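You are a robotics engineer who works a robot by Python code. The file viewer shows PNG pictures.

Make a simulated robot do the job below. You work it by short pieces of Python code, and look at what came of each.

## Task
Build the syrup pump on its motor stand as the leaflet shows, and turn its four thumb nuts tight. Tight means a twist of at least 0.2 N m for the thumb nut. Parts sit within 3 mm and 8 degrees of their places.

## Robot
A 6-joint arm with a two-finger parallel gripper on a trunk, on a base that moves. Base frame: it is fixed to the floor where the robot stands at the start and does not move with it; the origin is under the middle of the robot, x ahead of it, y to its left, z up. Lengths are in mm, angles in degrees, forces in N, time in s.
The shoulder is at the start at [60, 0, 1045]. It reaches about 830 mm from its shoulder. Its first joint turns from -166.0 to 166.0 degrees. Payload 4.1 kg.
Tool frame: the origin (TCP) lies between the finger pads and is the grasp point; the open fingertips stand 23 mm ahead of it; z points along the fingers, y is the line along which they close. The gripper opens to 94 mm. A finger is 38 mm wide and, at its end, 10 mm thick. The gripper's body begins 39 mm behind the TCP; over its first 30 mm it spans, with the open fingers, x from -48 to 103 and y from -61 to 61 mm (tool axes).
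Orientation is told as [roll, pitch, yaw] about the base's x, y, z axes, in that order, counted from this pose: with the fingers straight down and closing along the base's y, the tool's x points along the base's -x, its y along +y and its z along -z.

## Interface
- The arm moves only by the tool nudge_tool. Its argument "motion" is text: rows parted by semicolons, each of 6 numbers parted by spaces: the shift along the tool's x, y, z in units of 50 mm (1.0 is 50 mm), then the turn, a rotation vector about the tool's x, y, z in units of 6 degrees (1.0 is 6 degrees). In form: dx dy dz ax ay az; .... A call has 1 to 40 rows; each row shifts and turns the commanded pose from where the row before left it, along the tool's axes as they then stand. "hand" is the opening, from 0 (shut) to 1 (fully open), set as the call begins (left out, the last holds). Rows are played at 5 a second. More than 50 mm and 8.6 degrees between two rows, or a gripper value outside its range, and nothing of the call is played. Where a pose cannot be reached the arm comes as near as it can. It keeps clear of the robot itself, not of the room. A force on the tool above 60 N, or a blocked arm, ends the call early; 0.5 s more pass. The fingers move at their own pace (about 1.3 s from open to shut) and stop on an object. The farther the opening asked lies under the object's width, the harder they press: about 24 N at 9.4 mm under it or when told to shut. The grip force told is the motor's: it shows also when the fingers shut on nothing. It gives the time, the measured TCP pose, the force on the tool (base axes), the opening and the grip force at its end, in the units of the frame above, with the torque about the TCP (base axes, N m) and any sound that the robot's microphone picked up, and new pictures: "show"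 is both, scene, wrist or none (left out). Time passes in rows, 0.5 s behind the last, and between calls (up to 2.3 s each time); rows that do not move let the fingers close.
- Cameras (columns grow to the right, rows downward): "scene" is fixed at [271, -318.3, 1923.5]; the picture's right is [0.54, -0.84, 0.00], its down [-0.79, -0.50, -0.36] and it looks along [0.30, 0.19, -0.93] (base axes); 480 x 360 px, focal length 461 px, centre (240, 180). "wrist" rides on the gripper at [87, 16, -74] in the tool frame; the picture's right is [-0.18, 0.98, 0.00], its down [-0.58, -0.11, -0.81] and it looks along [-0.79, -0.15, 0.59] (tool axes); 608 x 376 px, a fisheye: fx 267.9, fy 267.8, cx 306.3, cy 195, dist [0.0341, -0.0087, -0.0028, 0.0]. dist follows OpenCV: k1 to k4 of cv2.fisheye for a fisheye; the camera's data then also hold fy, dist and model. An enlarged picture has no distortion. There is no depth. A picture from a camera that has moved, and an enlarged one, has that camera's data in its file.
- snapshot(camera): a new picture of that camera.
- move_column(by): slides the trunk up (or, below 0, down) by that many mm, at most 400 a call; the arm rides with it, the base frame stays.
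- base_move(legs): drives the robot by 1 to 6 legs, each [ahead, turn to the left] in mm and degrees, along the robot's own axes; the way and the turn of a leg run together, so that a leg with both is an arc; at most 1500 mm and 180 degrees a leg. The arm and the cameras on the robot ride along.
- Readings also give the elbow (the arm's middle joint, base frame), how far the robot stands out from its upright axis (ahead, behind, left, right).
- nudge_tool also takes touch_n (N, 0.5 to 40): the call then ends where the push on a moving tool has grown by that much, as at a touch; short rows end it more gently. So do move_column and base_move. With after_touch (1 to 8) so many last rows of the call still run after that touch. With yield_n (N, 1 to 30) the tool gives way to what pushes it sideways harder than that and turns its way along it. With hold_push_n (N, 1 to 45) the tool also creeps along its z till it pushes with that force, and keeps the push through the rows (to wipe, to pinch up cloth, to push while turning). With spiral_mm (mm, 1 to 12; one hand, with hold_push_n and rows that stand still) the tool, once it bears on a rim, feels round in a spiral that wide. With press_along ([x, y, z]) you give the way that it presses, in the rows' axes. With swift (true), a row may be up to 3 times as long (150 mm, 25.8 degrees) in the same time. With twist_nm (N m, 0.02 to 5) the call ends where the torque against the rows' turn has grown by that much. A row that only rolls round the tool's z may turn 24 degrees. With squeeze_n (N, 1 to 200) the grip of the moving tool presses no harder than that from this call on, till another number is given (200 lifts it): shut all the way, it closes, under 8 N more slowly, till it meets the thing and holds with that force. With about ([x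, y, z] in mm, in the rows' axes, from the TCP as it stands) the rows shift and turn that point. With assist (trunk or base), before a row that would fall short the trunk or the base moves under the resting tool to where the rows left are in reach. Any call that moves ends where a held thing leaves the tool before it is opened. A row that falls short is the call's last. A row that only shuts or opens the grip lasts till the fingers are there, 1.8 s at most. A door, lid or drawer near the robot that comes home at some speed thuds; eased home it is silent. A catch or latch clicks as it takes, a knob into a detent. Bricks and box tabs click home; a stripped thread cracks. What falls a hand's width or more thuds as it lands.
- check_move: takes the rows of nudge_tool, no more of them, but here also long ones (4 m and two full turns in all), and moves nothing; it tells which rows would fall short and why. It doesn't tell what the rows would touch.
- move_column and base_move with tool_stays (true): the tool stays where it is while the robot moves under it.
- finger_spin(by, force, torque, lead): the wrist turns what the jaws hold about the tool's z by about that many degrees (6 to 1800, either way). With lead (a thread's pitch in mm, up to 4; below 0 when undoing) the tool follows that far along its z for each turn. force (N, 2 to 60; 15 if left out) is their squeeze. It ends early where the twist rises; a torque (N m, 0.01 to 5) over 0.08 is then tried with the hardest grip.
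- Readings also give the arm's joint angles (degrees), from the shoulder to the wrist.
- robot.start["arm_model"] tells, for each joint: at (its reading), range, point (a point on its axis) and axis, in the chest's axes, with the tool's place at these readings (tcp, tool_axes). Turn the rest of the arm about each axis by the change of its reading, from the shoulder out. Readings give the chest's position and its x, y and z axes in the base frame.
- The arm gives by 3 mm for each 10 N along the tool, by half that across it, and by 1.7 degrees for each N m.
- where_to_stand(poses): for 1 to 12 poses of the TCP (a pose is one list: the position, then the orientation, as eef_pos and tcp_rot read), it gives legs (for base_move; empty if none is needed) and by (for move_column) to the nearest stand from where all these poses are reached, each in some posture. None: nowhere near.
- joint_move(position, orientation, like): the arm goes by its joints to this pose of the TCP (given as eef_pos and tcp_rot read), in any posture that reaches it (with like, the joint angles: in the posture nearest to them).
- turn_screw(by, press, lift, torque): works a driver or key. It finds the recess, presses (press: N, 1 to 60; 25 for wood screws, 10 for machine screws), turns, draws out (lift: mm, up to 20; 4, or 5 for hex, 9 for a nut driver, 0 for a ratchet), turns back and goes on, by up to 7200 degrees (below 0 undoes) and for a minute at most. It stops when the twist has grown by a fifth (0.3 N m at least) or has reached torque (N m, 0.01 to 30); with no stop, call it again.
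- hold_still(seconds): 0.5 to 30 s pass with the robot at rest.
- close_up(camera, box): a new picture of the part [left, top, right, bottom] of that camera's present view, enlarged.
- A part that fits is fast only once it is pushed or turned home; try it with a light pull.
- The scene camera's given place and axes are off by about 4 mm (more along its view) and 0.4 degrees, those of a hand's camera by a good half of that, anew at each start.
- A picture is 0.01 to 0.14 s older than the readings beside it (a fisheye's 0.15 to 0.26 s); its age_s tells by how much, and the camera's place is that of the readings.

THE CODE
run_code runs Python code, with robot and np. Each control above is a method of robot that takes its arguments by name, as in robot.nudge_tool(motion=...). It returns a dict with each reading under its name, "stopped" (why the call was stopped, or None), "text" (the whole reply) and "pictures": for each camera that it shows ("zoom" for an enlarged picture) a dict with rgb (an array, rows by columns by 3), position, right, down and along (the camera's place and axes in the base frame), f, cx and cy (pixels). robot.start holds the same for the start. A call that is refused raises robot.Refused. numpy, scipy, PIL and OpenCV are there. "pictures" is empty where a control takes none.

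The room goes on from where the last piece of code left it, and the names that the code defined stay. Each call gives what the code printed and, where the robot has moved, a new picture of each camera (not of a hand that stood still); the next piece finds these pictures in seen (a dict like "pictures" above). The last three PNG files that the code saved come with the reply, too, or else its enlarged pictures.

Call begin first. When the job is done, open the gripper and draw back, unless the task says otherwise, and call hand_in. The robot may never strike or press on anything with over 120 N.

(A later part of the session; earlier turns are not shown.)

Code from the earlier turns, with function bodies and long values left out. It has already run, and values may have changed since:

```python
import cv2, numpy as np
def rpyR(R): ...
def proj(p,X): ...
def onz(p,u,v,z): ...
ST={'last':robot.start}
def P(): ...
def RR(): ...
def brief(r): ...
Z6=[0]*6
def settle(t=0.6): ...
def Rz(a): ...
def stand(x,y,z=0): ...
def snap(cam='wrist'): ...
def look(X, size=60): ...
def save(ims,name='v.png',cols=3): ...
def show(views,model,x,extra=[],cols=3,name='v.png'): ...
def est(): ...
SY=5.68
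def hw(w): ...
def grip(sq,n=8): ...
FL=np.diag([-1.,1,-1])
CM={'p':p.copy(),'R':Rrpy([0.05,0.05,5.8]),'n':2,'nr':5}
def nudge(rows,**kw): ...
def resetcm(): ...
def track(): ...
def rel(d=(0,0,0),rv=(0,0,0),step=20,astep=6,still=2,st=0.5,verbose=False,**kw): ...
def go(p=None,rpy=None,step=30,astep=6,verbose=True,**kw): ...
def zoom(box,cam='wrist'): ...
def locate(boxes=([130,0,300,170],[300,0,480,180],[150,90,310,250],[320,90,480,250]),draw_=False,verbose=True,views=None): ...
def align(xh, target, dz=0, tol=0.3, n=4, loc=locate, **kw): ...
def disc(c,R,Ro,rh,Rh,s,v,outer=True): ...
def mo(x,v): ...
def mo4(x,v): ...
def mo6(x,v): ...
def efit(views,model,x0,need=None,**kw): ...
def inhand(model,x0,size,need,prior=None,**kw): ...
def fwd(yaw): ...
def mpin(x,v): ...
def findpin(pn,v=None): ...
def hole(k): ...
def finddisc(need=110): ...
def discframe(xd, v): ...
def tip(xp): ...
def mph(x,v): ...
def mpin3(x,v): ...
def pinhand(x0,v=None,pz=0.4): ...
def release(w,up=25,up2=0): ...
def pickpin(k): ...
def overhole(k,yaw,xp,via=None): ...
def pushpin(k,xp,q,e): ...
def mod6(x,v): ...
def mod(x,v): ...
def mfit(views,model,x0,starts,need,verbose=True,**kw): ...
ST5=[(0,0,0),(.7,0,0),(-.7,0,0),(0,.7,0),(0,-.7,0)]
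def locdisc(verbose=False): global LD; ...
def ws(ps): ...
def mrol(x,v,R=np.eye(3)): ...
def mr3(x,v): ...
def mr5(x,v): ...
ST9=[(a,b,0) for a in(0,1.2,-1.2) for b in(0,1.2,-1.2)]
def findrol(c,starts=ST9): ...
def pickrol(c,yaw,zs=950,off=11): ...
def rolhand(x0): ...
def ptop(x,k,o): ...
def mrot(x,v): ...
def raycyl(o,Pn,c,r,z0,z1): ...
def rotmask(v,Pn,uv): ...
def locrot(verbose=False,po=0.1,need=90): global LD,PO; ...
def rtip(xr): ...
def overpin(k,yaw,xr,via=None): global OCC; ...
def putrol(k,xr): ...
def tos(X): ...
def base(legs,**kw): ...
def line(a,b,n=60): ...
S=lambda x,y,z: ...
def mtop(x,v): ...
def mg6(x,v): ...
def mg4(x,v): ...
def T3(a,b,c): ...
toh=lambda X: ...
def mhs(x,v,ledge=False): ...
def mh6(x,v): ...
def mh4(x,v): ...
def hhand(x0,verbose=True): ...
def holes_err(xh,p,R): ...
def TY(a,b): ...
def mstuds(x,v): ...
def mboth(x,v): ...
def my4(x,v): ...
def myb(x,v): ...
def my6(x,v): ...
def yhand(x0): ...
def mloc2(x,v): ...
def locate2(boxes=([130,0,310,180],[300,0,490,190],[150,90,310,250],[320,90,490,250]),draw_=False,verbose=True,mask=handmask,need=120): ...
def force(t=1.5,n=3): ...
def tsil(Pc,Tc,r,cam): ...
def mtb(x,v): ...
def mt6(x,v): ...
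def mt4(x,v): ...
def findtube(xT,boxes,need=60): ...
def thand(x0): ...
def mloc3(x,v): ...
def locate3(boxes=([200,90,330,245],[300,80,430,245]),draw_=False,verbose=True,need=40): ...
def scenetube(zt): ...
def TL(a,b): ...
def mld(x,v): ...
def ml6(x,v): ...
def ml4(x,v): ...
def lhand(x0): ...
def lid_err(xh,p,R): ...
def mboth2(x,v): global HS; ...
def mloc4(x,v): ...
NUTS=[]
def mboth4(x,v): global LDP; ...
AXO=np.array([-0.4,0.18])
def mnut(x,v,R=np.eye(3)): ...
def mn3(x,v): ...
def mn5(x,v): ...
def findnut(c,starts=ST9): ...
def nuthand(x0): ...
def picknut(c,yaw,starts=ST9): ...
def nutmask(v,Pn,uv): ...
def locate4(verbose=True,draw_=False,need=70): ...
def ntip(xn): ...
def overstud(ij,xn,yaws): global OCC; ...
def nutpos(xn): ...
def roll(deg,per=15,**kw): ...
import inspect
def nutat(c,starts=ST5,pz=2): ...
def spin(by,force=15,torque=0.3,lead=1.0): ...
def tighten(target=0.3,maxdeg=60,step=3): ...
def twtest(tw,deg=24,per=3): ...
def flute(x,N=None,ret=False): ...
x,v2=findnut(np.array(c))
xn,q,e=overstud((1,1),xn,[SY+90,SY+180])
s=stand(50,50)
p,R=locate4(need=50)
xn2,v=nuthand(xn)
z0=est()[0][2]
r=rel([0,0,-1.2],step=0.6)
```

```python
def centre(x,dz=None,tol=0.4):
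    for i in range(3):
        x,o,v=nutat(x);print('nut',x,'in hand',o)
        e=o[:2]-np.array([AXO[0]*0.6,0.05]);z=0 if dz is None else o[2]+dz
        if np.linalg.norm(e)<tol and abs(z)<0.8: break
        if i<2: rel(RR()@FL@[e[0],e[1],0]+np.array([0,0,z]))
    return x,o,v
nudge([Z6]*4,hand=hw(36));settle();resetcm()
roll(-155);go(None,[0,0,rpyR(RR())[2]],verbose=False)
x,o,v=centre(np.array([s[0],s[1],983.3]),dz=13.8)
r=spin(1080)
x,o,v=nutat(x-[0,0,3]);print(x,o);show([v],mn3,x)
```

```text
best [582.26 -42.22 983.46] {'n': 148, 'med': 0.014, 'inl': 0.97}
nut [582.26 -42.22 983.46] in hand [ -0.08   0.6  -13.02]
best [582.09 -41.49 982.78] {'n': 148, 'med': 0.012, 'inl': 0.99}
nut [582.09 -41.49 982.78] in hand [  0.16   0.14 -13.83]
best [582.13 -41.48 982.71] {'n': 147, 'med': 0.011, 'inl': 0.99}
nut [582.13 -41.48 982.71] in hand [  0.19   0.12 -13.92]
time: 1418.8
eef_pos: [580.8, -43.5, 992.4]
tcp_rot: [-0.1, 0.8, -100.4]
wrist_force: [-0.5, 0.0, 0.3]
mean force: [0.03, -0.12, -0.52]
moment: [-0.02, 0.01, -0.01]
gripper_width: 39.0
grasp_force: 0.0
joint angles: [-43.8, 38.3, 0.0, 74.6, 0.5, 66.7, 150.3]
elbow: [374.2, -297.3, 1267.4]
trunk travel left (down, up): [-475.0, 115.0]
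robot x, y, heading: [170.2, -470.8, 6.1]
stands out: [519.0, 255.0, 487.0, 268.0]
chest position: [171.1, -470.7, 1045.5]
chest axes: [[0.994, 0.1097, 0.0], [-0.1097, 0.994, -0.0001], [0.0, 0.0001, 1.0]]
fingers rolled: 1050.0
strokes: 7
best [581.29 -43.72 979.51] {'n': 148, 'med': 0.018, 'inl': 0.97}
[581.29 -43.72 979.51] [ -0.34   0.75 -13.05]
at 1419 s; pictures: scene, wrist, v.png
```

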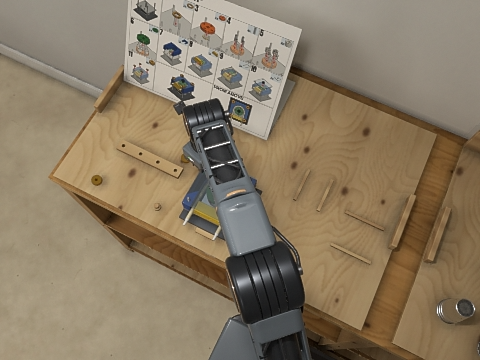

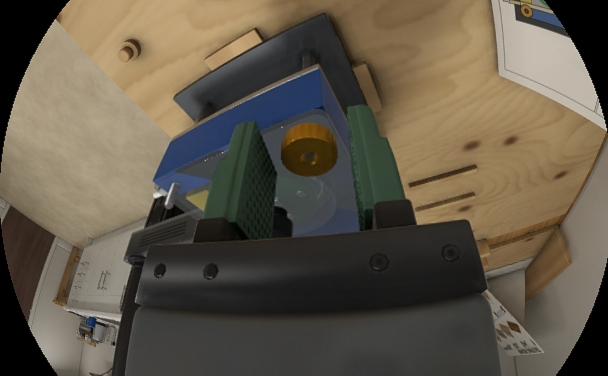

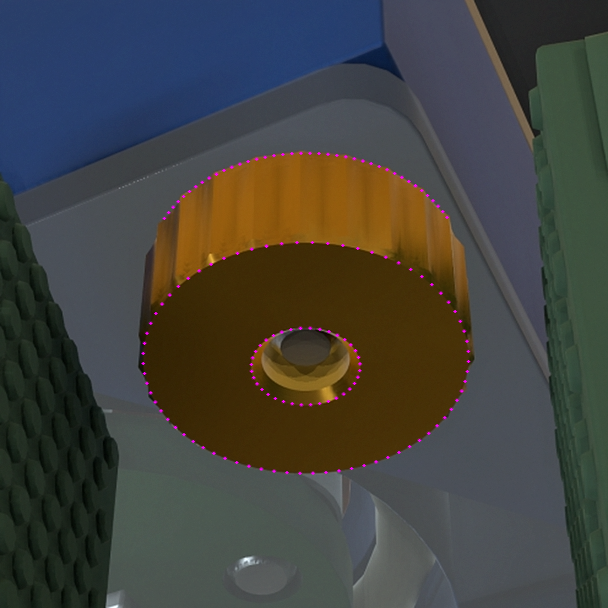

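```python
roll(-150);go(None,[0,0,rpyR(RR())[2]],verbose=False)
x,o,v=centre(x,dz=13.5)
r=spin(540)
x,o,v=nutat(x);print(x,o);show([v],mn3,x)
```

```text
best [581.34 -42.06 979.04] {'n': 148, 'med': 0.015, 'inl': 0.99}
nut [581.34 -42.06 979.04] in hand [  0.85  -0.05 -13.33]
best [582.24 -42.13 979.68] {'n': 148, 'med': 0.015, 'inl': 0.99}
nut [582.24 -42.13 979.68] in hand [ -0.21   0.13 -13.21]
time: 1484.5
eef_pos: [582.3, -43.5, 992.3]
tcp_rot: [-0.7, 0.3, 50.5]
wrist_force: [-0.3, 0.5, 0.2]
mean force: [-0.23, 0.09, 0.17]
moment: [0.0, 0.01, 0.02]
gripper_width: 39.0
grasp_force: 0.0
joint angles: [-44.2, 39.2, 0.0, 73.3, -0.8, 68.0, 0.3]
elbow: [373.6, -288.6, 1265.4]
trunk travel left (down, up): [-475.0, 115.0]
robot x, y, heading: [170.2, -470.8, 6.1]
stands out: [508.0, 255.0, 437.0, 268.0]
chest position: [171.1, -470.7, 1045.5]
chest axes: [[0.994, 0.1096, 0.0], [-0.1096, 0.994, -0.0002], [0.0, 0.0002, 1.0]]
fingers rolled: 540.0
strokes: 9
best [581.95 -42.84 980.44] {'n': 148, 'med': 0.016, 'inl': 0.98}
[581.95 -42.84 980.44] [  0.    -0.08 -11.84]
at 1485 s; pictures: scene, wrist, v.png
```

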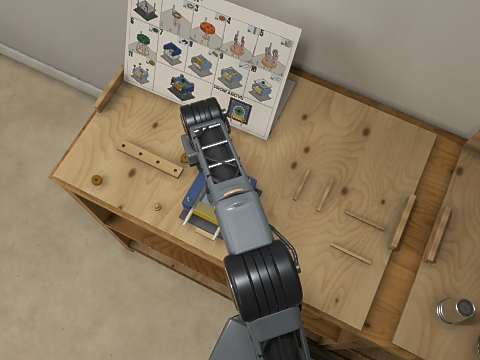

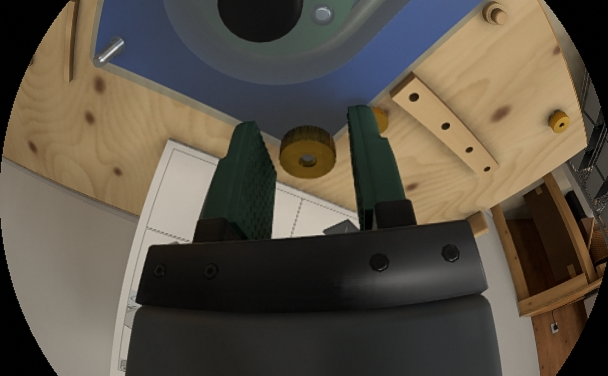

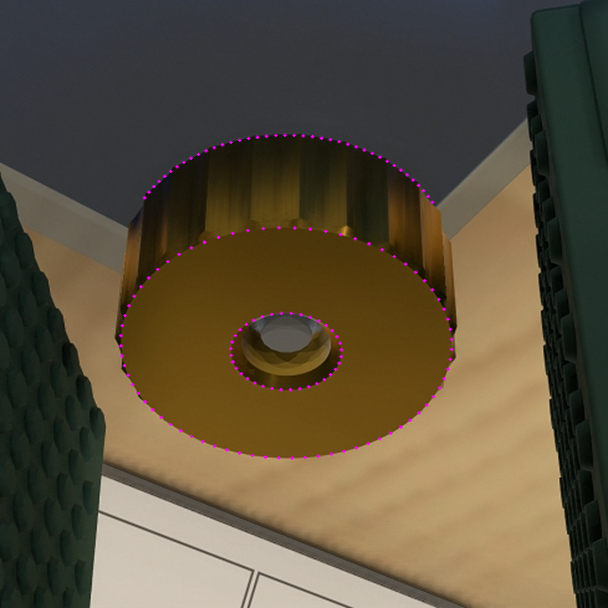

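```python
def sidetight(x,deg=150):
    go(None,[0,0,rpyR(RR())[2]],verbose=False)
    x,o,v=centre(x,dz=13.3)
    nudge([Z6]*2,hand=0,squeeze_n=200);r=settle(1.5);brief(r)
    for k in range(int(deg/30)):
        r=nudge([[0,0,0,0,0,1]]*5);print(r['tcp_rot'][2],r['moment'],r['wrist_force'],r['gripper_width'],r['stopped'])
    nudge([Z6]*4,hand=hw(36));settle();resetcm()
    return x
roll(-100)
x=sidetight(x,120)
x,o,v=nutat(x);print(x,o,ST['last']['joint angles']);show([v],mn3,x)
```

```text
best [581.3  -43.04 979.87] {'n': 148, 'med': 0.016, 'inl': 1.0}
nut [581.3  -43.04 979.87] in hand [  0.41   0.11 -11.77]
best [579.73 -41.79 980.26] {'n': 148, 'med': 0.014, 'inl': 1.0}
nut [579.73 -41.79 980.26] in hand [ -0.28  -0.62 -13.  ]
best [580.5  -42.05 980.44] {'n': 148, 'med': 0.012, 'inl': 1.0}
nut [580.5  -42.05 980.44] in hand [ -0.48   0.24 -13.33]
t 1493.8 pos [580.3, -42.1, 993.8] rot [0.4, -0.2, 150.1] F [0.1, -1.5, 0.3] M [-0.01, 0.02, 0.01] w 25.0 gf 23.8 stop None
120.5 [0.02, -0.01, 0.17] [-0.2, 2.2, 0.0] 24.9 None
90.6 [-0.01, -0.01, 0.19] [0.8, 0.0, 0.5] 24.9 None
60.4 [-0.01, -0.02, 0.16] [0.6, -0.1, 0.2] 25.1 None
30.6 [0.02, -0.06, 0.22] [1.2, -0.4, 0.2] 25.1 None
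best [582.22 -41.89 980.35] {'n': 148, 'med': 0.016, 'inl': 0.99}
[582.22 -41.89 980.35] [ -0.38  -0.05 -13.06] [-44.0, 39.1, 0.0, 73.1, -0.1, 68.1, 19.9]
at 1501 s; pictures: scene, wrist, v.png
```

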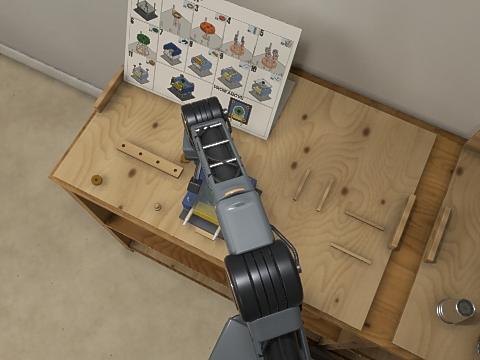

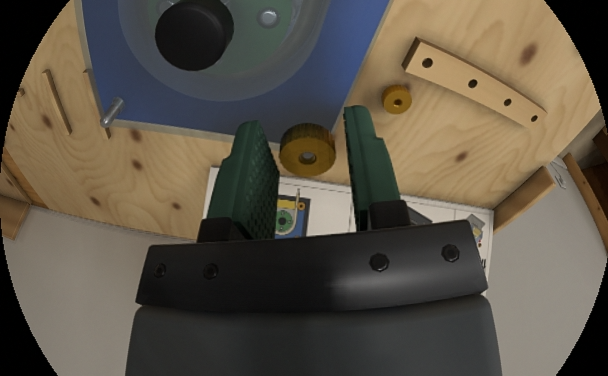

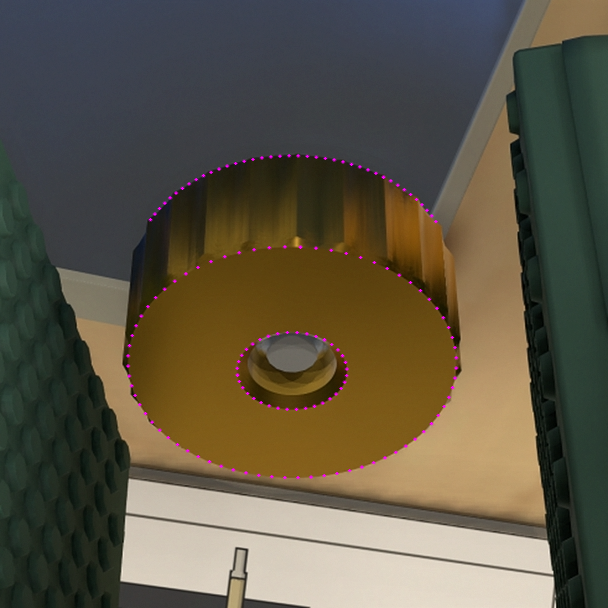

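```python
def toptight(x,push=34,nmax=10,goal=0.31):
    go(None,[0,0,rpyR(RR())[2]],verbose=False)
    x,o,v=nutat(x)
    d=x-Rz(rpyR(RR())[2])@[AXO[0]*0.5,0,0]-v['tp2']
    rel([d[0],d[1],d[2]+23+4.5],step=5);track()
    x,o,v=nutat(x);print(o)
    d=x-Rz(rpyR(RR())[2])@[AXO[0]*0.5,0,0]-v['tp2']
    nudge([Z6]*6,hand=hw(16));settle()
    r=rel([d[0],d[1],-1.5],step=1)
    r=rel([0,0,-7],step=0.7,touch_n=3,still=0)
    if not r['stopped']: raise RuntimeError('no touch')
    r=nudge([Z6]*8,hold_push_n=push);brief(r);p0=P();ims=[look(x-[0,0,4],34)['rgb'][:304]];best=0
    for k in range(nmax):
        r=nudge([[0,0,0,0,0,0.5]]*2,hold_push_n=push);brief(r);m=r['moment'][2];best=max(best,m)
        ims.append(look(x-[0,0,4],34)['rgb'][:304])
        if r['stopped'] or np.linalg.norm(P()[:2]-p0[:2])>1.8 or (m>=goal and k>0 and mp>=goal-0.03): break
        mp=m
    if len(ims)%2: ims.append(ims[-1]*0)
    save([np.vstack([np.hstack(ims[i:i+2]) for i in range(0,len(ims),2)])])
    r=rel([0,0,35],step=5);resetcm();brief(ST['last'])
    return best
print(toptight(x))
```

```text
best [581.87 -42.04 980.69] {'n': 148, 'med': 0.016, 'inl': 0.99}
best [580.94 -42.11 979.47] {'n': 148, 'med': 0.013, 'inl': 1.0}
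[  0.69  -0.64 -27.56]
t 1509.6 pos [583.8, -41.8, 1002.6] rot [0.2, -0.2, 30.4] F [0.5, 0.2, 0.8] M [0.02, -0.01, 0.05] w 16.8 gf 0.4 stop stopped in row 7: the force on the tool changed by as much as was asked; the commanded pose now lies on the row's line, as far along as the tool got
t 1511.9 pos [583.6, -41.8, 1002.6] rot [0.1, -0.9, 30.4] F [-0.8, -0.8, 32.5] M [-0.33, 0.03, 0.04] w 16.8 gf 0.0 stop None
t 1512.7 pos [583.6, -42.8, 1003.9] rot [0.1, -1.0, 24.7] F [2.5, 0.8, 33.3] M [-0.29, 0.01, 0.16] w 16.7 gf 0.1 stop None
t 1513.5 pos [583.4, -42.2, 1004.3] rot [0.5, -0.9, 18.8] F [2.9, 0.7, 33.7] M [-0.42, -0.02, 0.21] w 16.7 gf 0.1 stop None
t 1514.3 pos [584.7, -42.6, 1005.2] rot [0.0, -0.7, 12.7] F [5.2, 0.6, 34.0] M [-0.28, 0.02, 0.26] w 16.8 gf 0.0 stop None
t 1515.1 pos [586.0, -43.1, 1003.5] rot [0.4, -0.6, 6.7] F [5.9, -0.3, 35.2] M [-0.46, -0.02, 0.17] w 16.8 gf 0.6 stop None
t 1517.4 pos [582.8, -41.1, 1020.7] rot [0.2, -0.1, 6.3] F [-0.4, -0.7, -0.3] M [0.01, -0.01, 0.0] w 17.1 gf 0.1 stop None
0.26
at 1517 s; pictures: scene, wrist, v.png
```

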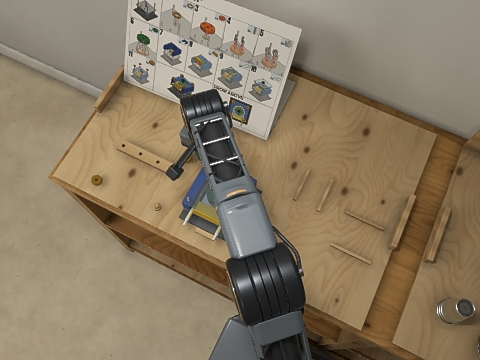

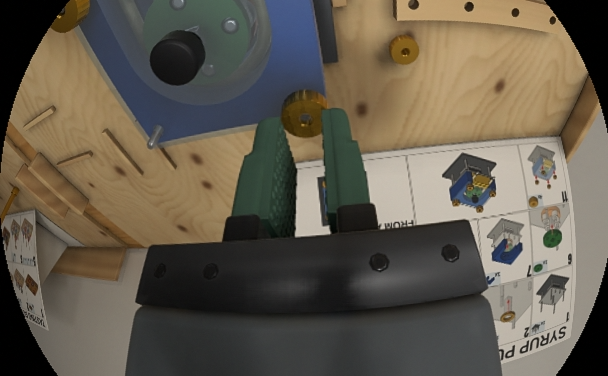

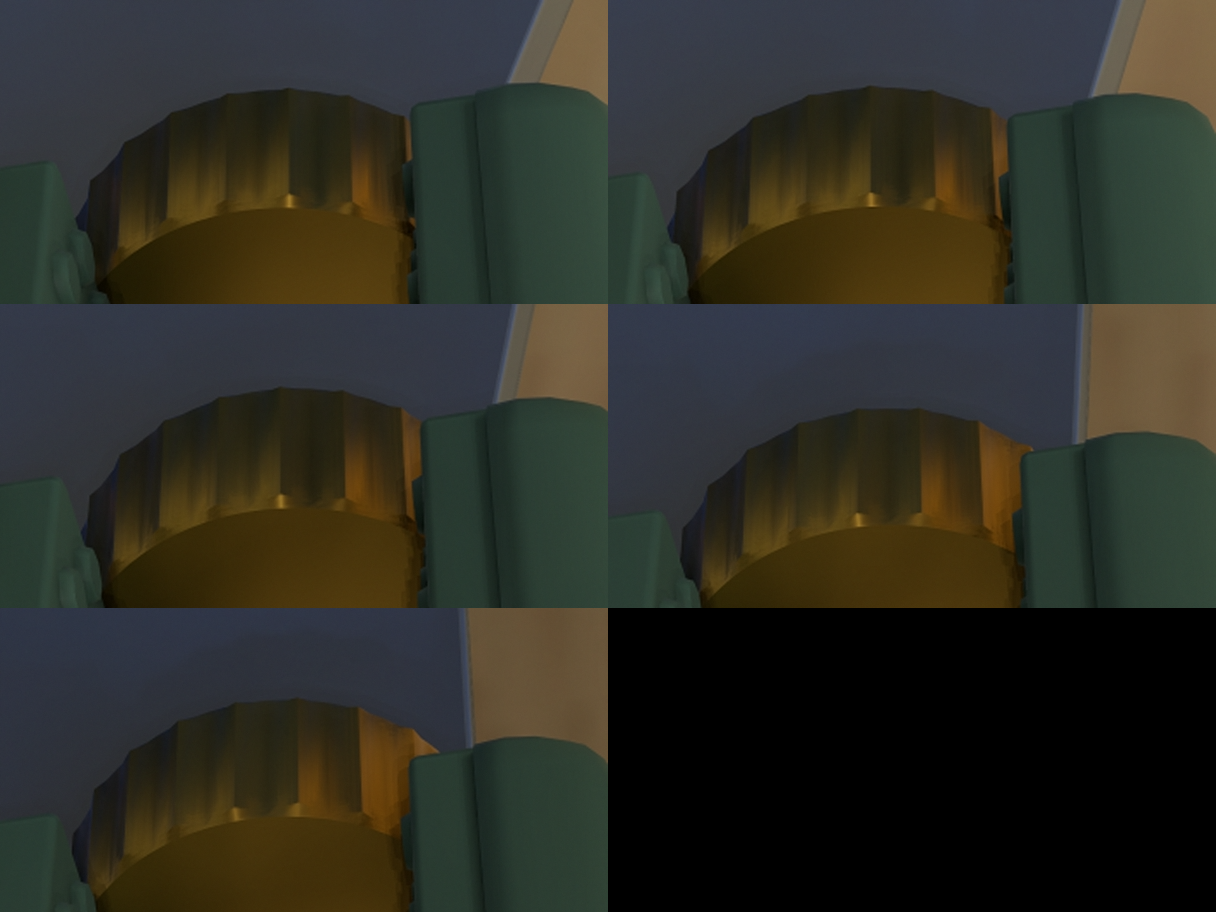

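```python
def cop(rs):
    F=np.mean([r['wrist_force'] for r in rs],0);M=np.mean([r['moment'] for r in rs],0)
    return F,M-np.cross([0,0,-0.023],F)
def trimrow(F,M,kf=0.12,km=2.2,deg=0):
    R=RR();d=R.T@np.array([F[0],F[1],0])*kf;a=R.T@np.array([M[0],M[1],0])*km
    return [d[0]/50,d[1]/50,0,a[0]/6,a[1]/6,deg/6]
def toptight(x,push=34,nmax=10,goal=0.31,w=16):
    go(None,[0,0,rpyR(RR())[2]],verbose=False)
    for h in(6,3.5):
        x,o,v=nutat(x);print(o)
        d=x-Rz(rpyR(RR())[2])@[AXO[0]*0.5,0,0]-v['tp2']
        if h==6 and d[2]+23>0: 
            rel([0,0,d[2]+23+h],step=5);d[2]=-23-h
        rel([d[0],d[1],d[2]+23+h],step=5);track()
    nudge([Z6]*6,hand=hw(w));settle()
    r=rel([0,0,-8],step=0.7,touch_n=3,still=0)
    if not r['stopped']: raise RuntimeError('no touch')
    r=nudge([Z6]*8,hold_push_n=push);brief(r)
    for i in range(5):
        F,M=cop([settle(0.5) for k in range(3)]);print('trim',F,M)
        if np.linalg.norm(M[:2])<0.06: break
        r=nudge([trimrow(F,M)]+[Z6]*2,hold_push_n=push,about=[0,0,23])
    p0=P();ims=[look(x-[0,0,4],34)['rgb'][:304]];best=0;mp=0
    for k in range(nmax):
        r=nudge([trimrow(F,M,0.06,0.8,3),[0,0,0,0,0,0.5]],hold_push_n=push,about=[0,0,23]);F,M=cop([r]);m=M[2];best=max(best,m)
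        print(r['tcp_rot'],r['eef_pos'],F,M,r['gripper_width'],r['stopped'],r.get('sound'))
        ims.append(look(x-[0,0,4],34)['rgb'][:304])
        if r['stopped'] or np.linalg.norm(P()[:2]-p0[:2])>2.5 or (m>=goal and mp>=goal-0.03): break
        mp=m
    if len(ims)%2: ims.append(ims[-1]*0)
    save([np.vstack([np.hstack(ims[i:i+2]) for i in range(0,len(ims),2)])])
    r=rel([0,0,30],step=5);resetcm();brief(ST['last'])
    return best
nudge([Z6]*4,hand=hw(36));roll(-40);rel([0,0,-10])
print(toptight(x))
```

```text
best [581.76 -42.42 980.13] {'n': 147, 'med': 0.01, 'inl': 0.98}
[ -0.45   0.14 -30.99]
best [582.43 -41.85 980.14] {'n': 148, 'med': 0.009, 'inl': 0.99}
[ -0.63   0.07 -28.68]
t 1529.8 pos [582.8, -43.3, 1004.7] rot [0.0, -0.1, 46.3] F [0.6, -0.2, 0.4] M [0.0, 0.03, 0.01] w 16.9 gf 0.1 stop stopped in row 7: the force on the tool changed by as much as was asked; the commanded pose now lies on the row's line, as far along as the tool got
t 1532.1 pos [582.6, -43.4, 1004.6] rot [0.1, -0.8, 46.4] F [-1.3, -0.8, 31.6] M [-0.17, 0.07, 0.0] w 16.9 gf 0.2 stop None
trim [-0.63 -1.8  31.93] [-0.12  0.03  0.03]
trim [-0.53 -1.83 33.37] [-0.02  0.13  0.08]
trim [-1.43 -1.8  33.2 ] [-0.06  0.07  0.04]
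trim [-1.63 -1.13 32.9 ] [-0.13 -0.07 -0.03]
trim [-2.4   0.17 35.4 ] [-0.01  0.07 -0.02]
[0.1, -0.1, 40.9] [582.8, -43.2, 1004.6] [ 2.5 -0.9 35.6] [0.09 0.14 0.28] 16.8 None None
[0.1, 0.0, 35.0] [583.0, -43.3, 1004.6] [ 0.8 -0.1 35.2] [-0.28 -0.11  0.28] 16.2 None None
[0.1, -0.1, 28.9] [582.9, -43.4, 1004.6] [ 1.  -1.5 33.7] [0.14 0.1  0.31] 16.1 None None
t 1548.1 pos [583.7, -42.5, 1014.5] rot [-0.6, 1.0, 28.4] F [0.2, -0.4, 0.7] M [-0.02, 0.01, 0.05] w 16.8 gf 0.0 stop None
0.31
at 1548 s; pictures: scene, wrist, v.png
```

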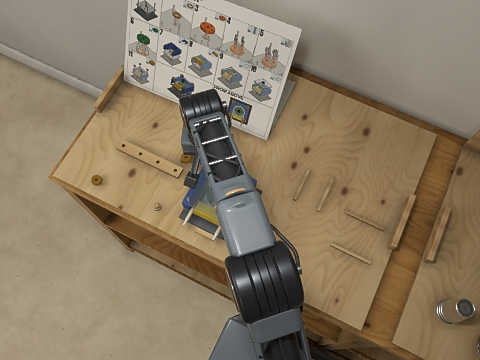

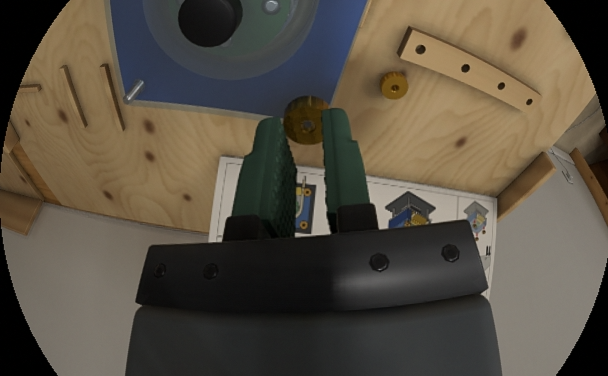

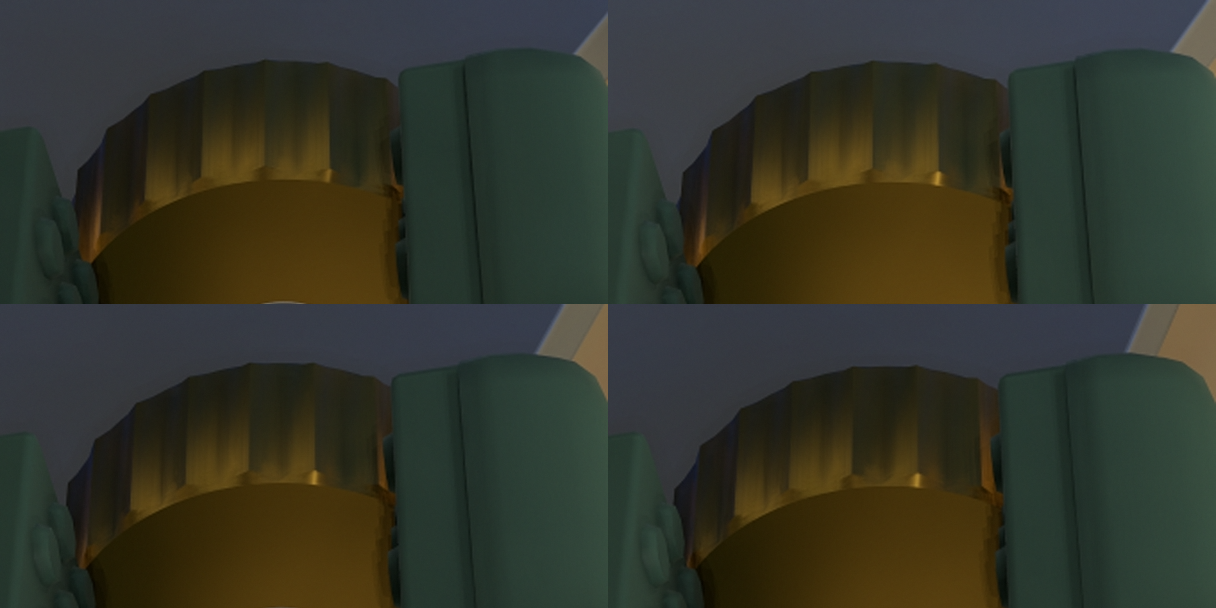

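```python
NUTS.append((1,1));OCC=[]
go([*P()[:2],1045],[0,0,rpyR(RR())[2]],verbose=False)
go([598,54,1045],[0,0,SY],hand=hw(38))
v=look(np.array([590,54,871.]),130);save([v['rgb']])
x,v2=findnut(np.array([598,54,875.]),starts=[(a,b,0) for a in(-3,-1.5,0,1.5,3) for b in(-3,-1.5,0,1.5,3)]);print(x,tos(x))
```

```text
tracker off by [-1.31 -6.88 -0.45]
t 1551.3 pos [596.8, 47.3, 1044.4] rot [0.1, -0.1, 6.8] F [-0.4, 0.1, 0.3] M [-0.03, 0.0, -0.01] w 37.8 gf 0.0 stop None
best [596.39  50.55 874.97] {'n': 50, 'med': 0.104, 'inl': 0.66}
Traceback (most recent call last):
  File "code158", line 5, in <module>
    x,v2=findnut(np.array([598,54,875.]),starts=[(a,b,0) for a in(-3,-1.5,0,1.5,3) for b in(-3,-1.5,0,1.5,3)]);print(x,tos(x))
         ~~~~~~~^^^^^^^^^^^^^^^^^^^^^^^^^^^^^^^^^^^^^^^^^^^^^^^^^^^^^^^^^^^^^^^^^^^^^^^^^^^^^^^^^^^^^^^^^^^^^^
  File "code123", line 7, in findnut
    x=mfit([v],mn3,[c[0],c[1],875],starts,80,prior=[3,3,0.5],search=(1.2,0.6,0.3,0.15),thr=0.4,mask=handmask)
  File "code59", line 16, in mfit
    if best[0]<need or best[2]['inl']<0.55: show(views,model,best[1],cols=2);raise RuntimeError('bad fit %s'%(best,))
                                                                             ^^^^^^^^^^^^^^^^^^^^^^^^^^^^^^^^^^^^^^^^
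RuntimeError: bad fit (33.0, array([596.39,  50.55, 874.97]), {'n': 50, 'med': 0.104, 'inl': 0.66})
at 1551 s; pictures: scene, wrist, v.png
```

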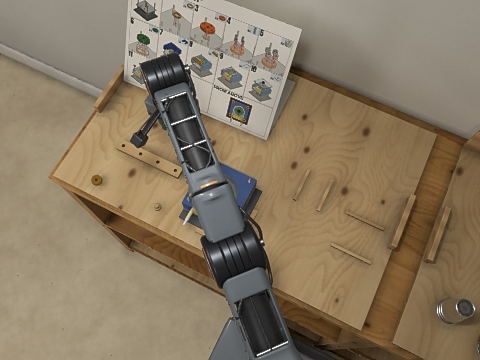

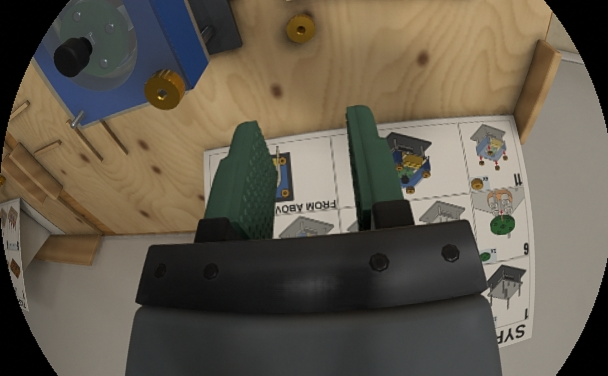

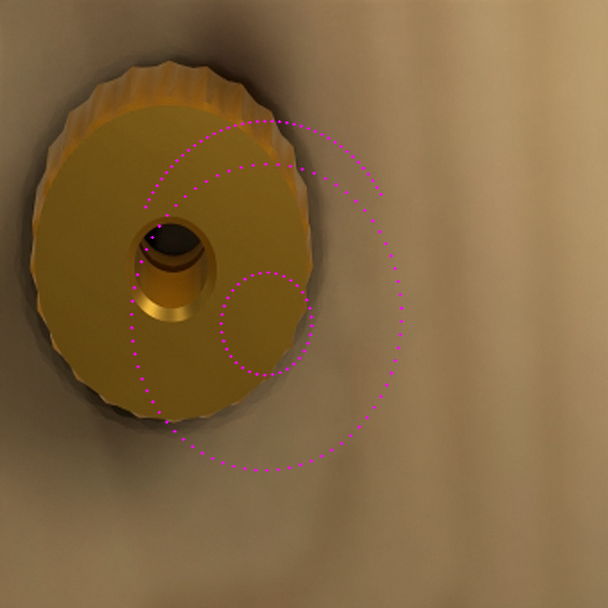

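```python
r=settle(1.0);print(r['text']);print(CM,est())
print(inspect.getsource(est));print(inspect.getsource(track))
c=onz(v2,172,266,875.);print(c)
x,v3=findnut(np.array(c));print(x,tos(x))
p,R=locate4(need=30,draw_=True);print(p,rpyR(R))
```

```text
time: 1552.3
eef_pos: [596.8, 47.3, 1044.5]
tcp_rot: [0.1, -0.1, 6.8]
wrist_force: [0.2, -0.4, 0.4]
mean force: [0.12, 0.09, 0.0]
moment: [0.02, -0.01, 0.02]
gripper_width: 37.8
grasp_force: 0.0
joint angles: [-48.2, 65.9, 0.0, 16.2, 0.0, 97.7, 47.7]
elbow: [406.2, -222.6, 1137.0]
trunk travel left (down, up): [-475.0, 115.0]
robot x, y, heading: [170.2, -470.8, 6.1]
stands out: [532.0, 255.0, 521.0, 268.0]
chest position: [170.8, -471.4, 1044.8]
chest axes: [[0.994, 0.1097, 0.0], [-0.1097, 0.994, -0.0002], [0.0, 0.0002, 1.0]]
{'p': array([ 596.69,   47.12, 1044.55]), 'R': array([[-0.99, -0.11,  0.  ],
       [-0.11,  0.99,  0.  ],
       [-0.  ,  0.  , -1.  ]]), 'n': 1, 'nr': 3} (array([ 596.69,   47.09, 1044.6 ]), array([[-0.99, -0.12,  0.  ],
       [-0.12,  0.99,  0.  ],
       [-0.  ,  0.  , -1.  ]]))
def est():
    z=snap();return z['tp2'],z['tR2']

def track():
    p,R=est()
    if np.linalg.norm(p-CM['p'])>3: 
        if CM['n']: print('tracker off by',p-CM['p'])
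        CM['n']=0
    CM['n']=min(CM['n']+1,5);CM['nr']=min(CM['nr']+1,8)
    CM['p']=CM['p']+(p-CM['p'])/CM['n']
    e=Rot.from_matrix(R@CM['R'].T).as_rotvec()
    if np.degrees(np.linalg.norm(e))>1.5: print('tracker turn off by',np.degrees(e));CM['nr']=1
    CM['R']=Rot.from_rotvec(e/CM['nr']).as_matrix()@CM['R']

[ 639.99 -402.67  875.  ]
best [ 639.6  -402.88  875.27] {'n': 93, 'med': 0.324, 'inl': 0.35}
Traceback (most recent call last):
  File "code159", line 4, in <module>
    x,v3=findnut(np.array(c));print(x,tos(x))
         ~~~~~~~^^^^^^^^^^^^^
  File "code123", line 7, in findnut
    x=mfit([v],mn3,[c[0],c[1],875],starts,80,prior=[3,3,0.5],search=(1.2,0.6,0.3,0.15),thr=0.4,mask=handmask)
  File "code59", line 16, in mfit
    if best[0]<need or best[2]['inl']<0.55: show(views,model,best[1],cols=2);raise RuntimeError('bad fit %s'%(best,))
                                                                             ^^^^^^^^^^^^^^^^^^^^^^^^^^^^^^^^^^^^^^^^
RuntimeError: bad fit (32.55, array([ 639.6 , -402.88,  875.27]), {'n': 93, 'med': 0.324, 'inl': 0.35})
at 1552 s; pictures: scene, wrist, v.png
```

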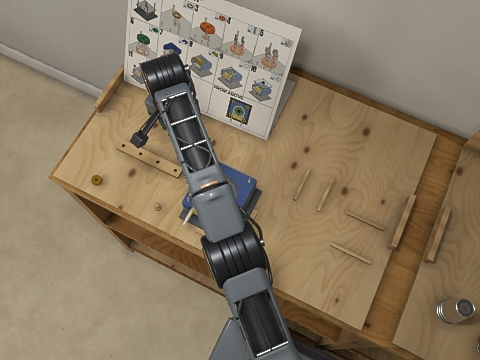

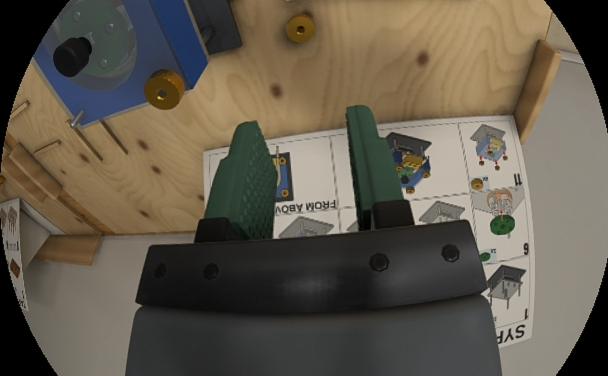

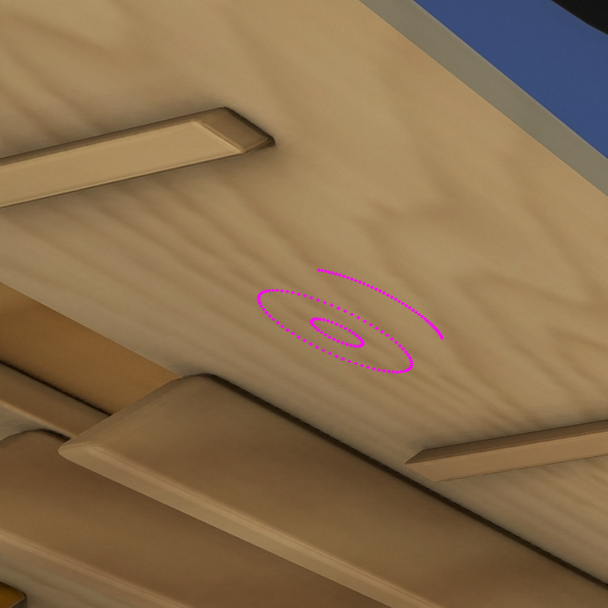

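```python
v=look(np.array([598,54,871.]),46)
c=onz(v,172,266,875.);print(c)
x,v3=findnut(np.array(c));print(x,tos(x));NB=x.copy()
try:
    p,R=locate4(need=30,draw_=True);print(p,rpyR(R),est()[0])
except Exception as ex: print(ex)
sc=snap('scene');print(onz(sc,186,157.5,875.),onz(sc,97,180,875.))
```

```text
[591.14  42.12 875.  ]
best [591.64  41.74 873.98] {'n': 147, 'med': 0.052, 'inl': 0.84}
[591.64  41.74 873.98] [ 68.92 132.87 873.98]
best [ 0.77 -0.64  0.12 -0.03 -0.05 -0.08] {'n': 166, 'med': 0.089, 'inl': 0.6}
[ 595.92   47.72 1044.48] [ 0.12 -0.05  6.88] [ 596.69   47.09 1044.6 ]
[588.78  41.87 875.  ] [423.57 190.74 875.  ]
at 1552 s; pictures: v.png
```

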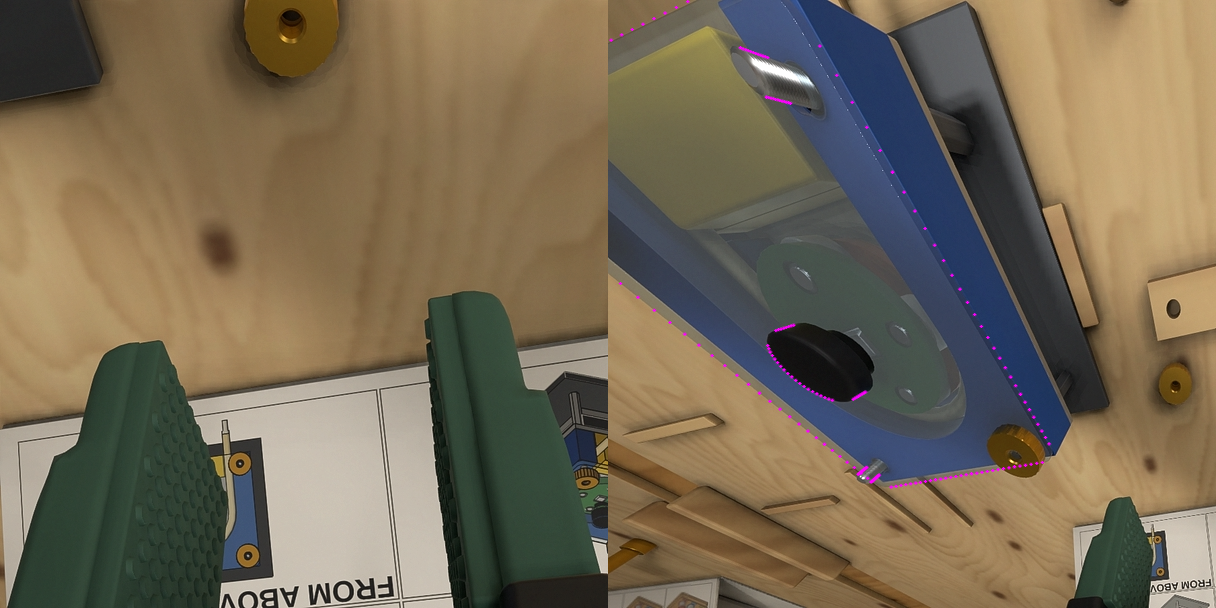

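```python
v=look(np.array([545,60,871.]),110);save([v['rgb']]);VR=v
s0=robot.start['pictures']['scene']['rgb'];import cv2
cv2.imwrite('s0.png',cv2.resize(np.hstack([s0[130:200,80:210],sc['rgb'][130:200,80:210]])[:,:,::-1],None,fx=4,fy=4,interpolation=cv2.INTER_CUBIC))
go([540,-120,1120],[0,0,SY],verbose=False)
go([560,-430,1200],[0,0,SY])
base([[-128,0]])
```

```text
tracker off by [ 2.01 -2.38 -0.17]
tracker off by [ 3.43  0.39 -1.34]
t 1558.0 pos [563.2, -429.7, 1199.2] rot [0.3, -0.1, 6.4] F [-0.3, 0.9, 0.1] M [-0.02, -0.02, 0.03] w 37.8 gf 0.0 stop None
None [41.6, -486.0, 6.2] stand frame [-530.64 -337.84    0.  ] [442.0, 255.0, 269.0, 268.0] [ 434.8 -444.6 1197.8]
at 1560 s; pictures: scene, wrist, v.png, s0.png
```

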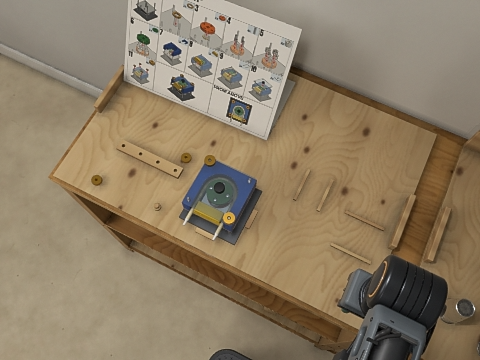

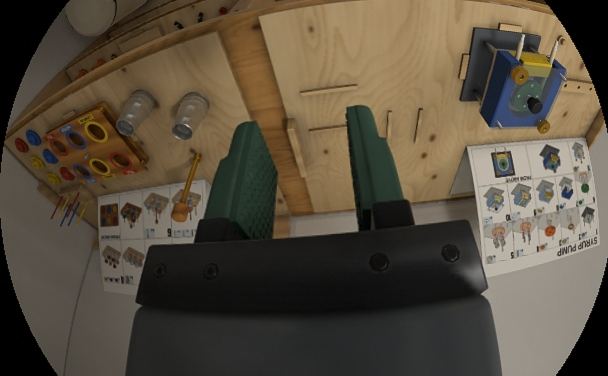

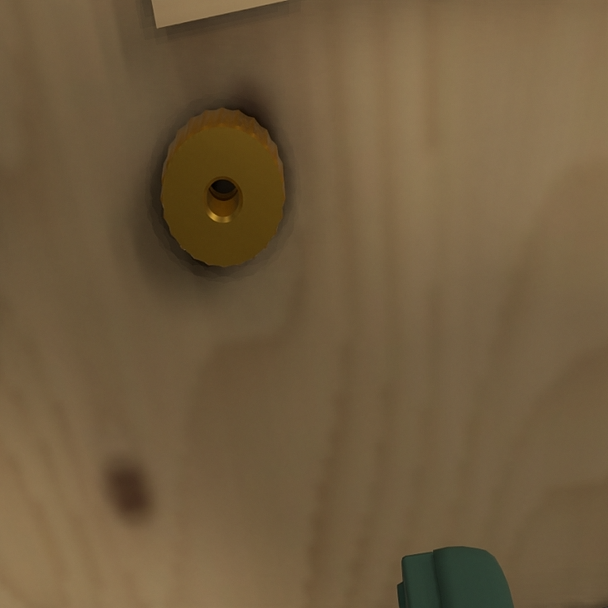

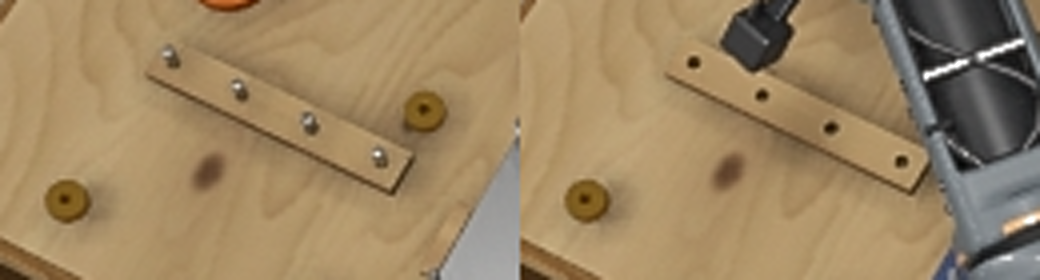

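```python
print('rack far edge',tos(onz(VR,157,27,876.)),tos(onz(VR,290,1,876.)))
r=base([[0,89.5]])
if not r['stopped']: r=base([[440,0]])
if not r['stopped']:
    h=ST['last']['robot x, y, heading'][2];r=base([[0,SY-h]])
```

```text
rack far edge [ 38.95 126.09 876.  ] [ 39.32 150.89 876.  ]
None [40.8, -487.5, 96.1] stand frame [-531.59 -339.25    0.  ] [442.0, 262.0, 269.0, 268.0] [   3.7  -93.6 1198.5]
None [-3.7, -51.0, 95.6] stand frame [-532.67   99.51    0.  ] [442.0, 264.0, 269.0, 268.0] [ -41.6  342.9 1198.5]
None [-3.7, -52.6, 7.2] stand frame [-532.83   97.92    0.  ] [442.0, 263.0, 269.0, 268.0] [ 387.5   -2.7 1197.8]
at 1573 s; pictures: scene, wrist
```

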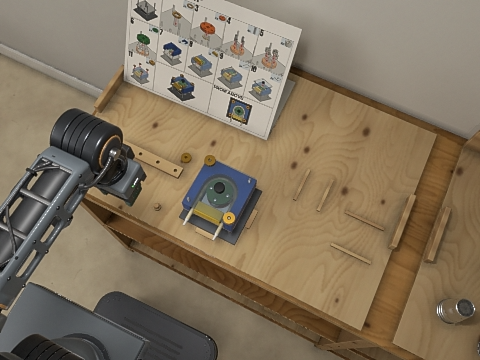

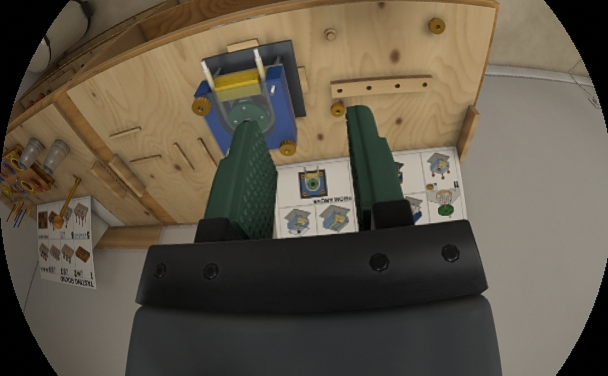

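```python
yaw=SY-90
go([591.6,41.7,1060],[0,0,yaw],hand=hw(33),astep=8)
go([591.6,41.7,985],[0,0,yaw],step=15)
x,v=findnut(NB);print(x,v['tp2'])
d=x-Rz(yaw)@[AXO[0],AXO[1],0]-v['tp2']
r=rel([d[0],d[1],-45],step=5,touch_n=3);track();brief(ST['last'])
z=zoom([150,120,270,210],'scene');save([z['rgb']])
```

```text
t 1576.7 pos [592.4, 41.6, 1059.1] rot [0.0, 0.4, -84.4] F [0.8, -0.4, 0.4] M [0.01, 0.02, 0.02] w 32.9 gf 0.0 stop None
t 1579.0 pos [592.5, 41.5, 985.4] rot [0.2, -0.3, -84.4] F [0.6, 0.2, -1.0] M [-0.02, 0.0, -0.02] w 32.9 gf 0.0 stop None
best [591.38  40.75 873.47] {'n': 148, 'med': 0.02, 'inl': 0.89}
[591.38  40.75 873.47] [592.43  40.36 984.98]
t 1582.0 pos [591.5, 40.8, 940.3] rot [0.2, -0.3, -84.4] F [0.6, 0.4, -0.5] M [0.01, 0.0, 0.0] w 32.9 gf 0.1 stop None
at 1582 s; pictures: scene, wrist, v.png
```

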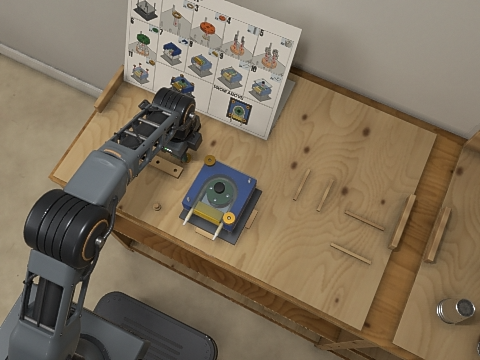

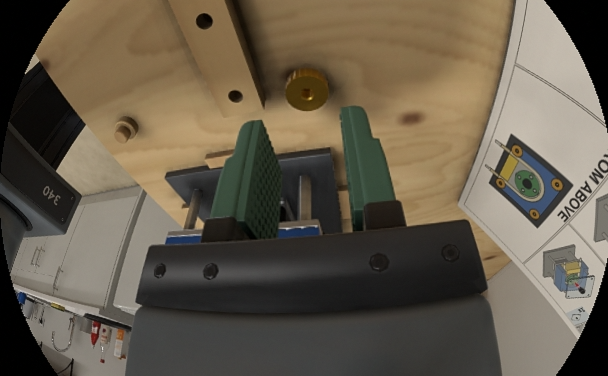

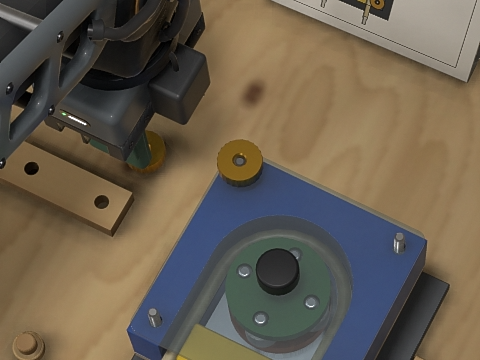

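```python
def picknut2(c,yaw):
    off=Rz(yaw)@[AXO[0],AXO[1],0]
    x,v=findnut(c,ST9);d=x-off-v['tp2']
    r=rel([d[0],d[1],903-v['tp2'][2]],step=4,touch_n=3);track()
    if r['stopped']: raise RuntimeError('touch')
    x,v=findnut(x,ST5);d=x-off-v['tp2'];print(d)
    r=rel([d[0],d[1],d[2]+14.3],step=2,touch_n=3);track()
    if r['stopped']: raise RuntimeError('touch')
    for i in range(5):
        x,v=findnut(x,ST5);o=Rz(yaw).T@(x-v['tp2']);print(o)
        if abs(o[0]-AXO[0])<0.25: break
        if i<4: rel(Rz(yaw)@[o[0]-AXO[0],o[1]-AXO[1],0])
    if abs(o[1])>1.5 or abs(o[0]-AXO[0])>0.7: raise RuntimeError('off')
    r=grip(15)
    if not 23<r['gripper_width']<27.5: raise RuntimeError('grip')
    r=rel([0,0,20],step=5)
    return nuthand([o[0],0.18,o[2],0,0])
xn,v=picknut2(np.array([x[0],x[1],875.]),yaw);print(xn);show([v],mn5,xn)
```

```text
best [590.51  40.93 874.26] {'n': 146, 'med': 0.011, 'inl': 0.95}
best [590.36  40.54 875.25] {'n': 148, 'med': 0.013, 'inl': 0.97}
[ -0.39   0.03 -28.72]
best [590.77  40.46 875.54] {'n': 148, 'med': 0.018, 'inl': 0.97}
[ -1.08   0.44 -14.38]
best [590.8   40.53 875.63] {'n': 148, 'med': 0.016, 'inl': 0.97}
[ -1.15   0.47 -14.28]
best [591.1   41.22 874.01] {'n': 148, 'med': 0.023, 'inl': 0.97}
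[ -0.17   0.86 -14.33]
t 1592.4 pos [591.3, 42.0, 888.7] rot [0.2, -0.3, -84.4] F [-0.3, -0.7, 0.1] M [-0.02, 0.02, 0.02] w 25.2 gf 13.3 stop None
best [  0.     0.13 -13.87  -0.11   0.43] {'n': 133, 'med': 0.015, 'inl': 0.98}
[  0.     0.13 -13.87  -0.11   0.43]
at 1594 s; pictures: scene, wrist, v.png
```

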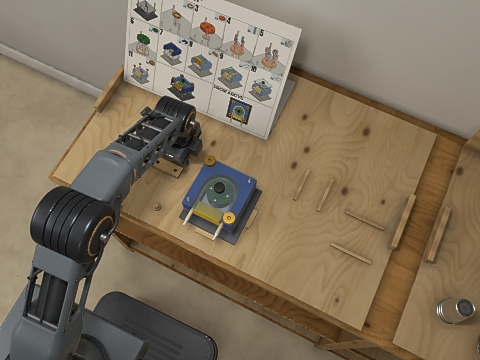

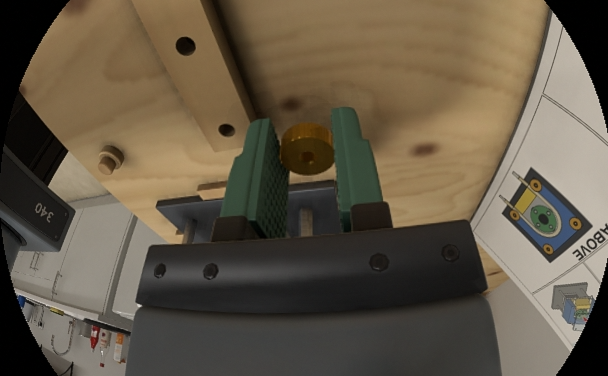

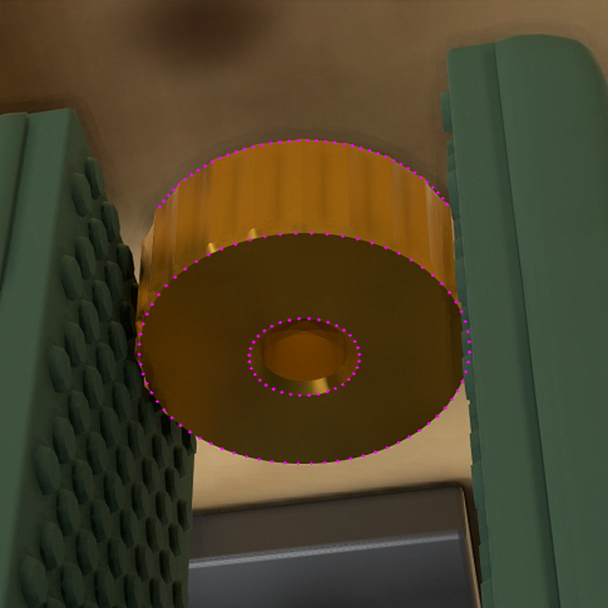

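```python
def loc50(verbose=False): return locate4(verbose=verbose,need=45)
def overstud(ij,xn,yaws):
    global OCC
    s=stand(ij[0]*50,ij[1]*50)
    go([*P()[:2],1035],verbose=False,step=15)
    for yaw in yaws:
        t=s-Rz(yaw)@ntip(xn);go([t[0],t[1],1035],[0,0,yaw],astep=8,verbose=False)
    go([t[0],t[1],978.8+8-ntip(xn)[2]],step=10)
    xn,v=nuthand(xn);OCC=[(xn[:3],13,10)]
    q,e=align(ntip(xn),s,dz=-5.5,tol=0.35,loc=loc50)
    return xn,q,e
xn,q,e=overstud((1,-1),xn,[-10,60,126]);print(xn,q,e,ST['last']['joint angles'])
p,R=locate4(need=45,draw_=True);print(p,est()[0])
```

```text
t 1607.2 pos [590.9, -142.5, 1014.6] rot [0.1, -0.1, 125.9] F [0.0, 0.2, -0.5] M [-0.02, -0.02, -0.01] w 25.2 gf 13.4 stop None
best [  0.17   0.07 -14.07  -0.15   0.27] {'n': 131, 'med': 0.019, 'inl': 0.99}
held at [ 589.77 -141.64  987.5 ] err [ 1.14 -0.46] rpy [  0.11  -0.05 125.97]
Traceback (most recent call last):
  File "code31", line 5, in align
    p,R=loc(verbose=False,**kw);q=p+R@FL@np.array(xh[:3]);e=np.array(target[:2])-q[:2]
        ~~~^^^^^^^^^^^^^^^^^^^^
  File "code165", line 1, in loc50
    def loc50(verbose=False): return locate4(verbose=verbose,need=45)
                                     ~~~~~~~^^^^^^^^^^^^^^^^^^^^^^^^^
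  File "code124", line 15, in locate4
    x=mfit(vs,mloc4,np.zeros(6),[(0,0,0),(0,0,.8),(0,0,-.8),(.7,0,0),(-.7,0,0)],need,search=(1.5,0.8,0.5,0.3),prior=[0.6,0.6,0.6,0.05,0.05,0.05],mask=nutmask,verbose=verbose,thr=0.7)
  File "code59", line 16, in mfit
    if best[0]<need or best[2]['inl']<0.55: show(views,model,best[1],cols=2);raise RuntimeError('bad fit %s'%(best,))
                                                                             ^^^^^^^^^^^^^^^^^^^^^^^^^^^^^^^^^^^^^^^^
RuntimeError: bad fit (31.86, array([-0.76, -0.29, -0.16, -0.  ,  0.03, -0.05]), {'n': 54, 'med': 0.112, 'inl': 0.59})
at 1609 s; pictures: scene, wrist, v.png
```

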